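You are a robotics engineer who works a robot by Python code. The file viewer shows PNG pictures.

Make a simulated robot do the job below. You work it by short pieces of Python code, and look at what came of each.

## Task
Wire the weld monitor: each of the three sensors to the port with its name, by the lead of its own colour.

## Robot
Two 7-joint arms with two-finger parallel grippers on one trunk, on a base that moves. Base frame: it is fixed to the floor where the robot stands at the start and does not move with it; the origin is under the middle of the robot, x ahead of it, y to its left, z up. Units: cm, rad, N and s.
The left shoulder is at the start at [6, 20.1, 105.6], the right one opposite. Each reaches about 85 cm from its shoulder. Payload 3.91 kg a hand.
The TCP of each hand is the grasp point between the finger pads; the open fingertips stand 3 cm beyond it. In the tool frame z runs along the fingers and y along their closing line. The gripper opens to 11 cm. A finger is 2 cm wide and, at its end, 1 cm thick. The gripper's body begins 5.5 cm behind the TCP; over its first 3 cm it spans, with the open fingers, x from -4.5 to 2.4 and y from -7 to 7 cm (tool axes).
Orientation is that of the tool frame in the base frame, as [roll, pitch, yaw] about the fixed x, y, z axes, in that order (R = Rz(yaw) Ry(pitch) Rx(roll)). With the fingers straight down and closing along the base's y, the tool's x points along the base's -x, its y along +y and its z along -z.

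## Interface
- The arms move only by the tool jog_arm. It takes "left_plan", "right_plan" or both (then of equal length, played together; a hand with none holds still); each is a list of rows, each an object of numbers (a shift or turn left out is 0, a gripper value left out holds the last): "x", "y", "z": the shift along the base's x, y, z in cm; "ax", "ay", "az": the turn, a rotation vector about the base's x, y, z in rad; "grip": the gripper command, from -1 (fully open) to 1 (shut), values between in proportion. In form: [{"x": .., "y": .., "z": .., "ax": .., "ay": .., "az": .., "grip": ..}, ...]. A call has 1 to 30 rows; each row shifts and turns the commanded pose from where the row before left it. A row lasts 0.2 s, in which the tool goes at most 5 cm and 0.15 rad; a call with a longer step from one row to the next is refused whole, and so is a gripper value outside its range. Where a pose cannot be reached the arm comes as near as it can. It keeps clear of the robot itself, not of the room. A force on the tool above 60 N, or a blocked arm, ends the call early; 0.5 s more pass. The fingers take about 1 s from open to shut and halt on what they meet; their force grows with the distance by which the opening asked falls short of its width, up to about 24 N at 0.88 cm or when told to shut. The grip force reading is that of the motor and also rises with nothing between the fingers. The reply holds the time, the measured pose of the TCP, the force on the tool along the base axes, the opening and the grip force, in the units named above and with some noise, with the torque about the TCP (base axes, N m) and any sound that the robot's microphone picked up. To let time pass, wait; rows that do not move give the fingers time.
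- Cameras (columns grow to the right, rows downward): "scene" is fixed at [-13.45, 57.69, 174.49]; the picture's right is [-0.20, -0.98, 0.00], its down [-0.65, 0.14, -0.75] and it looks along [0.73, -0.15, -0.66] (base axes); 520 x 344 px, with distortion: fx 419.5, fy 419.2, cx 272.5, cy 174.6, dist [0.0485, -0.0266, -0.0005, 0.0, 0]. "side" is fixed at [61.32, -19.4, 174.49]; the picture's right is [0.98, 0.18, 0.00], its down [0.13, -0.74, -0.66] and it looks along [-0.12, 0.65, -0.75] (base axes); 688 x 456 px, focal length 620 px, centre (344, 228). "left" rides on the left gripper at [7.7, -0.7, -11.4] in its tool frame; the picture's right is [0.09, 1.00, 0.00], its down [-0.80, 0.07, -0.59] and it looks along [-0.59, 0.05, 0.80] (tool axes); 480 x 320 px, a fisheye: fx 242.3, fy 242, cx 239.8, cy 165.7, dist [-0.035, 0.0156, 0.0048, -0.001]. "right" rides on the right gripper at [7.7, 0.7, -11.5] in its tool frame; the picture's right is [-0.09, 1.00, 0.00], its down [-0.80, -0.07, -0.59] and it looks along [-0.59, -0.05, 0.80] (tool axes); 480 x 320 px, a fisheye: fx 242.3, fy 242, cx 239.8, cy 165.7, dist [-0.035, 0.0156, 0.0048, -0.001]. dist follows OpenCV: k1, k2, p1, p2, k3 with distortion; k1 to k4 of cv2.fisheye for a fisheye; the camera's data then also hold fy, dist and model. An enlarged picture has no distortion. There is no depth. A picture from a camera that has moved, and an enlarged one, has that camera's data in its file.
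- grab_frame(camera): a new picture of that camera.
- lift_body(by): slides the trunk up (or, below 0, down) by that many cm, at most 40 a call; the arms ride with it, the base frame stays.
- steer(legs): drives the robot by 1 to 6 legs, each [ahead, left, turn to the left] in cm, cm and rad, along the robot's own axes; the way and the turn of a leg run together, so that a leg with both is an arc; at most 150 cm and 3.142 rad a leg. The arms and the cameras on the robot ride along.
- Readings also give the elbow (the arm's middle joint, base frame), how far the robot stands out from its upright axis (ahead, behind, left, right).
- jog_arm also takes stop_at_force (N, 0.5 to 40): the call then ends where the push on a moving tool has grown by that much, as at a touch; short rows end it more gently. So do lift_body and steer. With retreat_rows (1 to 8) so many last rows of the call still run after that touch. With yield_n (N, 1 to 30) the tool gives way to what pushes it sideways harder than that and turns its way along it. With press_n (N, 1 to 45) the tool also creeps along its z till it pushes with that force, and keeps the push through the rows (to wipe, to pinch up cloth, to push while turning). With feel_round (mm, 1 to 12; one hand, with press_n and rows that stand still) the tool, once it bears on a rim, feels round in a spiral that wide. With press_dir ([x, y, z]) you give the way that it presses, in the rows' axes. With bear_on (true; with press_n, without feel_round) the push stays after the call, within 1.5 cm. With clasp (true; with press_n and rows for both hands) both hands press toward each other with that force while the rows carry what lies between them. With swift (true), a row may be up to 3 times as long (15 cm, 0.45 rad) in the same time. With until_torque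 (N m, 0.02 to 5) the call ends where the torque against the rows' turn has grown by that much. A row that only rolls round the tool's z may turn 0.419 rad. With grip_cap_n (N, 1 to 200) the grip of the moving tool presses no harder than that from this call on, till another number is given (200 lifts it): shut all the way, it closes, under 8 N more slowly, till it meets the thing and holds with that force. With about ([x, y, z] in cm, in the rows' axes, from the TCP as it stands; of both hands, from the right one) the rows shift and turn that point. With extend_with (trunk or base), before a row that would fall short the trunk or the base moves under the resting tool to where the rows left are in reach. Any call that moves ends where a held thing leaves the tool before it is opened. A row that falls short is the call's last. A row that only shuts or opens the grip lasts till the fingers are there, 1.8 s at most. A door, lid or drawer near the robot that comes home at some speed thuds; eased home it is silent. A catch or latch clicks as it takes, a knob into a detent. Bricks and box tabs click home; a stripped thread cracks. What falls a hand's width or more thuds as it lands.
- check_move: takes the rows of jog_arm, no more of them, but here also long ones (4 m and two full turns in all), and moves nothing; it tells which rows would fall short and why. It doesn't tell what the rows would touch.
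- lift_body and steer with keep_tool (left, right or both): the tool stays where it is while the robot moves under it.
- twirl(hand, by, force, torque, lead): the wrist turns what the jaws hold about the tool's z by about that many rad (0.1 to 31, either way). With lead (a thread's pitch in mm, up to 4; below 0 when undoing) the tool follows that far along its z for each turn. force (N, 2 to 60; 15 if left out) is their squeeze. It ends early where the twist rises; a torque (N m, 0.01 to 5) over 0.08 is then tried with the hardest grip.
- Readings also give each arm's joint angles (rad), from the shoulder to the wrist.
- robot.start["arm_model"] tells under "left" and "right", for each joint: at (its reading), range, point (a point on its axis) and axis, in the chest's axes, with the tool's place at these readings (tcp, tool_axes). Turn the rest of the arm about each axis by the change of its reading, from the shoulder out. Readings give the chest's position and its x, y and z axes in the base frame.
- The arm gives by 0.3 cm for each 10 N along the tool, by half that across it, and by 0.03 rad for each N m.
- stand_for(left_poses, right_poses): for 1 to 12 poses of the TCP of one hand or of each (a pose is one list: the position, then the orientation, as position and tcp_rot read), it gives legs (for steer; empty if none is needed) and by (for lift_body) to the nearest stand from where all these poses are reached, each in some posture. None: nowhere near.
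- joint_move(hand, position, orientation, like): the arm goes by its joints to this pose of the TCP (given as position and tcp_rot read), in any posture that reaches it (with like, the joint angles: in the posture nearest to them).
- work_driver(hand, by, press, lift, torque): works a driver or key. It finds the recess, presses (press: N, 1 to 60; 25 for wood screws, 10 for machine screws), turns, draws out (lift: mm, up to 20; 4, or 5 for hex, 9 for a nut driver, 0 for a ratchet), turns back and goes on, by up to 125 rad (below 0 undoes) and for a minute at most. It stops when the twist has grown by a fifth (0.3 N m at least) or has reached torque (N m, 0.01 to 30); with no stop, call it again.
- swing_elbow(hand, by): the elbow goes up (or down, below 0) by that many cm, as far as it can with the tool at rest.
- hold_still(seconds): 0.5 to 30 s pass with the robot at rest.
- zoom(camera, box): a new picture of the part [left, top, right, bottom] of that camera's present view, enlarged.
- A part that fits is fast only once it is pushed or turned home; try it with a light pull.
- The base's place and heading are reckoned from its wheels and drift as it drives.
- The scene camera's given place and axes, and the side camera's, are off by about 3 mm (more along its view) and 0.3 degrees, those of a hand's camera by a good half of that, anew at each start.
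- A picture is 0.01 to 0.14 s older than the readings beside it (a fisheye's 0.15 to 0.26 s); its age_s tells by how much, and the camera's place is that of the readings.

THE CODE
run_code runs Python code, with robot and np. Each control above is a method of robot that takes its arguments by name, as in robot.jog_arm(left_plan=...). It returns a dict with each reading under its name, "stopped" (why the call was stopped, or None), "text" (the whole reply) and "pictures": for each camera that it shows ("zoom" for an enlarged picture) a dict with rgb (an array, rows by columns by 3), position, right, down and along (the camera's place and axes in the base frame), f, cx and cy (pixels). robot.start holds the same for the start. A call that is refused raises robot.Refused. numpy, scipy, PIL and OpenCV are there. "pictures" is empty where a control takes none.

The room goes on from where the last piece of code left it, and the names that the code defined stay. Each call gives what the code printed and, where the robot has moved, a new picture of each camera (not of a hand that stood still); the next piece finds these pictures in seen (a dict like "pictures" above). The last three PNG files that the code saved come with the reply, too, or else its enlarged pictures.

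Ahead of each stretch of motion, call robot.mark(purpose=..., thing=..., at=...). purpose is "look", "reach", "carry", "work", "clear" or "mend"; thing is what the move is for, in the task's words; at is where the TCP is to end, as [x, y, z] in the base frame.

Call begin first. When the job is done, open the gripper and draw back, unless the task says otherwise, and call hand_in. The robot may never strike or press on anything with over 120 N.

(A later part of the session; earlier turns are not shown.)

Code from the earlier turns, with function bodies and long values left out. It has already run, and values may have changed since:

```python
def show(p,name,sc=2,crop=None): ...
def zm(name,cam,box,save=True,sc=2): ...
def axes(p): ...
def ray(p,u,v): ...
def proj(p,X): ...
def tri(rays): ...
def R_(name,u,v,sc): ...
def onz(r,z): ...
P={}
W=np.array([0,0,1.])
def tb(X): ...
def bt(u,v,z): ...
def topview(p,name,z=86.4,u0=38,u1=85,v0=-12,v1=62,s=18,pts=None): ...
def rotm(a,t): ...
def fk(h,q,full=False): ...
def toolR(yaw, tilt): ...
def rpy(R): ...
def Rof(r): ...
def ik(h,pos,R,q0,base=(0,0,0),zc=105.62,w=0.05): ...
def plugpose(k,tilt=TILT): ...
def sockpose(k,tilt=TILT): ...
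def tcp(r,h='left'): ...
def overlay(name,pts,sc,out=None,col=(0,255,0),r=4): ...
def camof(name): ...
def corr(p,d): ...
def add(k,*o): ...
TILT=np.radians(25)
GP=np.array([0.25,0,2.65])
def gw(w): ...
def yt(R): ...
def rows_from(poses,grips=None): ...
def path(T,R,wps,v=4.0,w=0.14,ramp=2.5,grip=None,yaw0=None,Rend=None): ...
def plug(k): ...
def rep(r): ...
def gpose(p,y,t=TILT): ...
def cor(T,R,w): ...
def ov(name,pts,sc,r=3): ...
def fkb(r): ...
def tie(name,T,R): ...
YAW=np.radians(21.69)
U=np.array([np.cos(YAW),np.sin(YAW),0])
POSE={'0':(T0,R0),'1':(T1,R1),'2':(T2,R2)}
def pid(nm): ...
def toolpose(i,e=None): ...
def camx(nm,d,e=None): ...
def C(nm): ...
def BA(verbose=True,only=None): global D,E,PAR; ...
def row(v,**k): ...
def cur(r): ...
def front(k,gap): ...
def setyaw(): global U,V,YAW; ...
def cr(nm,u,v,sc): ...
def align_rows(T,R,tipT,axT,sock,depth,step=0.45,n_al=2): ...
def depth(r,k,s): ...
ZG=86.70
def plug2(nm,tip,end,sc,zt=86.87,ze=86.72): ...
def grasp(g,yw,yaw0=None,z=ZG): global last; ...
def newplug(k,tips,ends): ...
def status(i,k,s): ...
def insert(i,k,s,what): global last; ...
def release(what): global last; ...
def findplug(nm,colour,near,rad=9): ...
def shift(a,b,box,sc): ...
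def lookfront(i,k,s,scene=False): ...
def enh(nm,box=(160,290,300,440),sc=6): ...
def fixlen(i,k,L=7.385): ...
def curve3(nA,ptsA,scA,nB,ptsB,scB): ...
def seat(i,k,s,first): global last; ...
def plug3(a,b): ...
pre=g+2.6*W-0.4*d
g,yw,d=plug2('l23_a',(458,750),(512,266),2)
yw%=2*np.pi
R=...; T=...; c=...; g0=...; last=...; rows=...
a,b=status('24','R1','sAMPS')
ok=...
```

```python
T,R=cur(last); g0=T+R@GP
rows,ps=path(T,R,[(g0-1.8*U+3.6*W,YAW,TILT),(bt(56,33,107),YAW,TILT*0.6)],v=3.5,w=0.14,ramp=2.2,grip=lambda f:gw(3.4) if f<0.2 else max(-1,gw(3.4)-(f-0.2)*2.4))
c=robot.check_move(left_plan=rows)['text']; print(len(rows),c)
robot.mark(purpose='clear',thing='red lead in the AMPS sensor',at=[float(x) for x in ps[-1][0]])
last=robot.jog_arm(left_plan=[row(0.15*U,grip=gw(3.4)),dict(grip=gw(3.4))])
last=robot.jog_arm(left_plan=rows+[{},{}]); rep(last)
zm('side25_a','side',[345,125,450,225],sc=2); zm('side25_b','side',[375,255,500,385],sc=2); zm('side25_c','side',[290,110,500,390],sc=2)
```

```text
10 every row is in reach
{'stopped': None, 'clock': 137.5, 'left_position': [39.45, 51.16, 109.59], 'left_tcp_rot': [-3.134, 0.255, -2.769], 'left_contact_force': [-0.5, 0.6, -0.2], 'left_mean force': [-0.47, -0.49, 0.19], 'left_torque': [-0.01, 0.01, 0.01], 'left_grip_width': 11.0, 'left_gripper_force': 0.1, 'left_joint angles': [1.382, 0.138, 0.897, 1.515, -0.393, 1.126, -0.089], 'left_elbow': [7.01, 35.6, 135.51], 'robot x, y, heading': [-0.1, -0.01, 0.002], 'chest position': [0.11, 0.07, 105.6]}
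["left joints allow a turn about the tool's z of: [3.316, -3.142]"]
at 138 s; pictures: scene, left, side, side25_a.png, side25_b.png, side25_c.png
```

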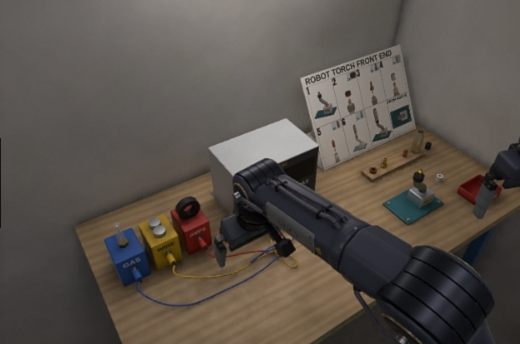

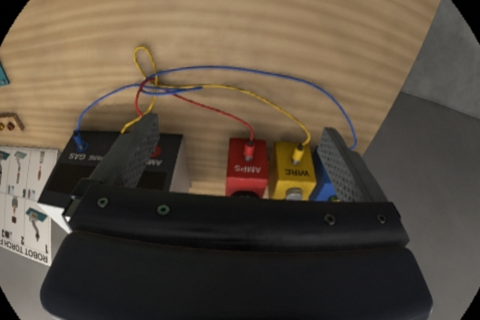

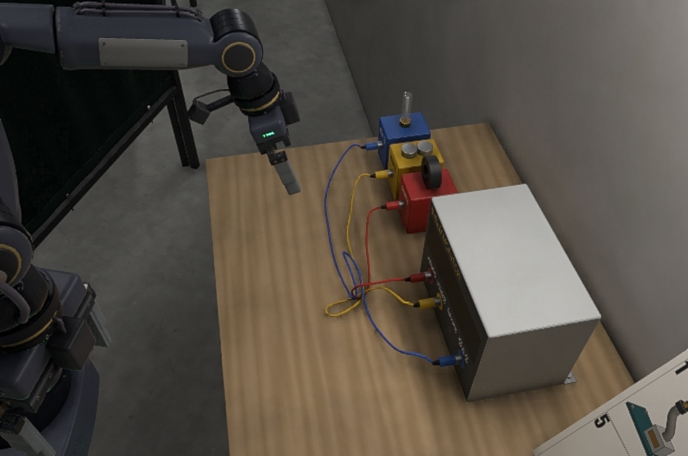

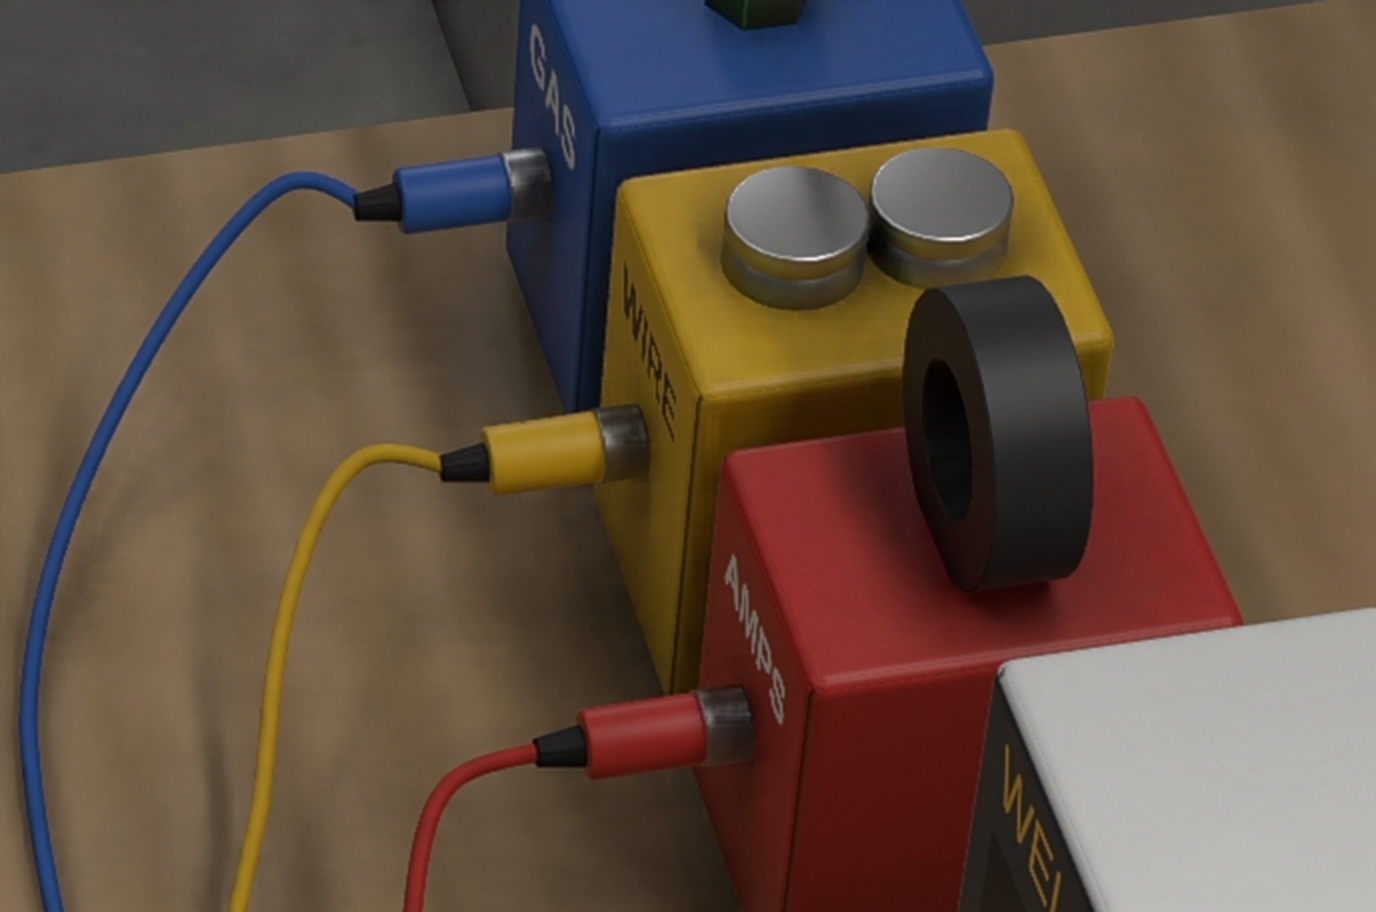

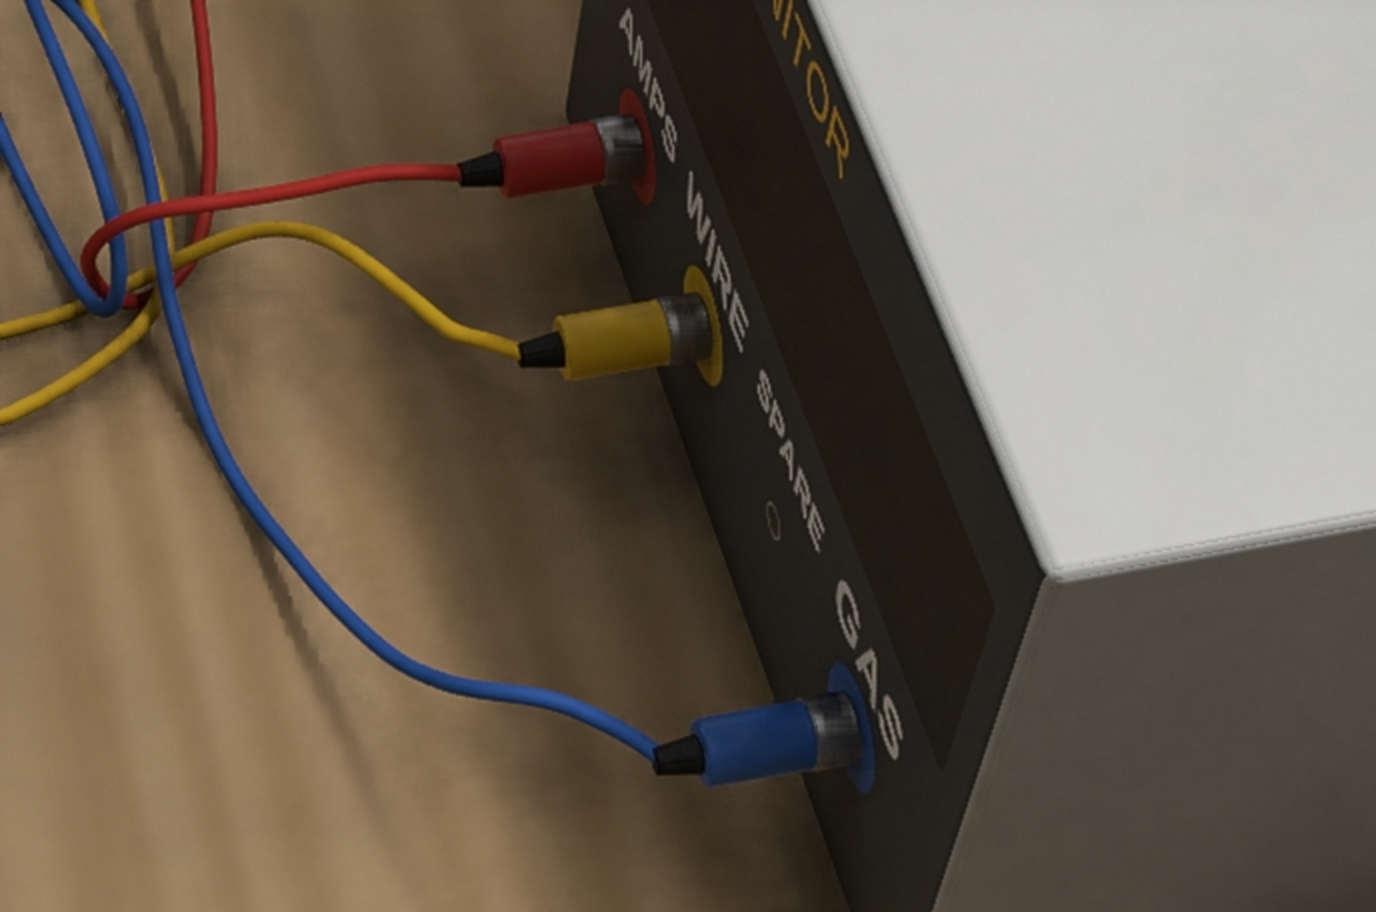

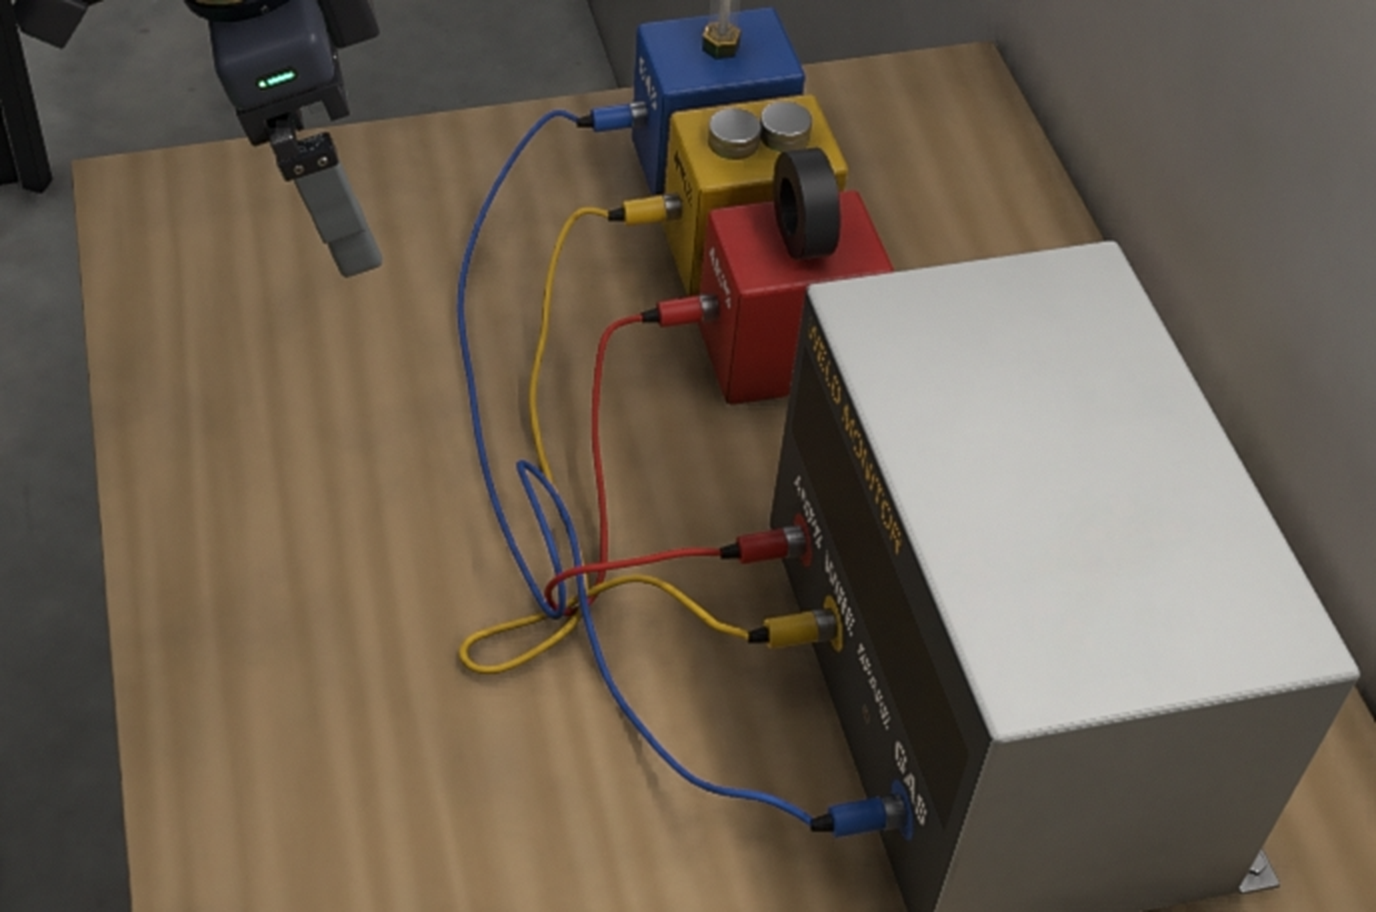

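```python
for s_,nm,u_,v_ in [('sGAS','side25_a',355,207),('sWIRE','side25_a',441,467),('sAMPS','side25_a',536,752),('mAMPS','side25_b',460,174),('mWIRE','side25_b',520,354),('mGAS','side25_b',655,760)]:
    print(s_,np.round(tb(onz(cr(nm,u_,v_,2),P[s_][2])-P[s_]),2))
```

```text
sGAS [-4.35  0.02  0.  ]
sWIRE [-4.36  0.    0.  ]
sAMPS [-4.36 -0.01  0.  ]
mAMPS [-4.35  0.03  0.  ]
mWIRE [-4.35  0.05  0.  ]
mGAS [-4.34  0.07  0.  ]
at 138 s; pictures: none, as the robot has not moved
```

Request:
hand_in()

```text
Handed in.
```

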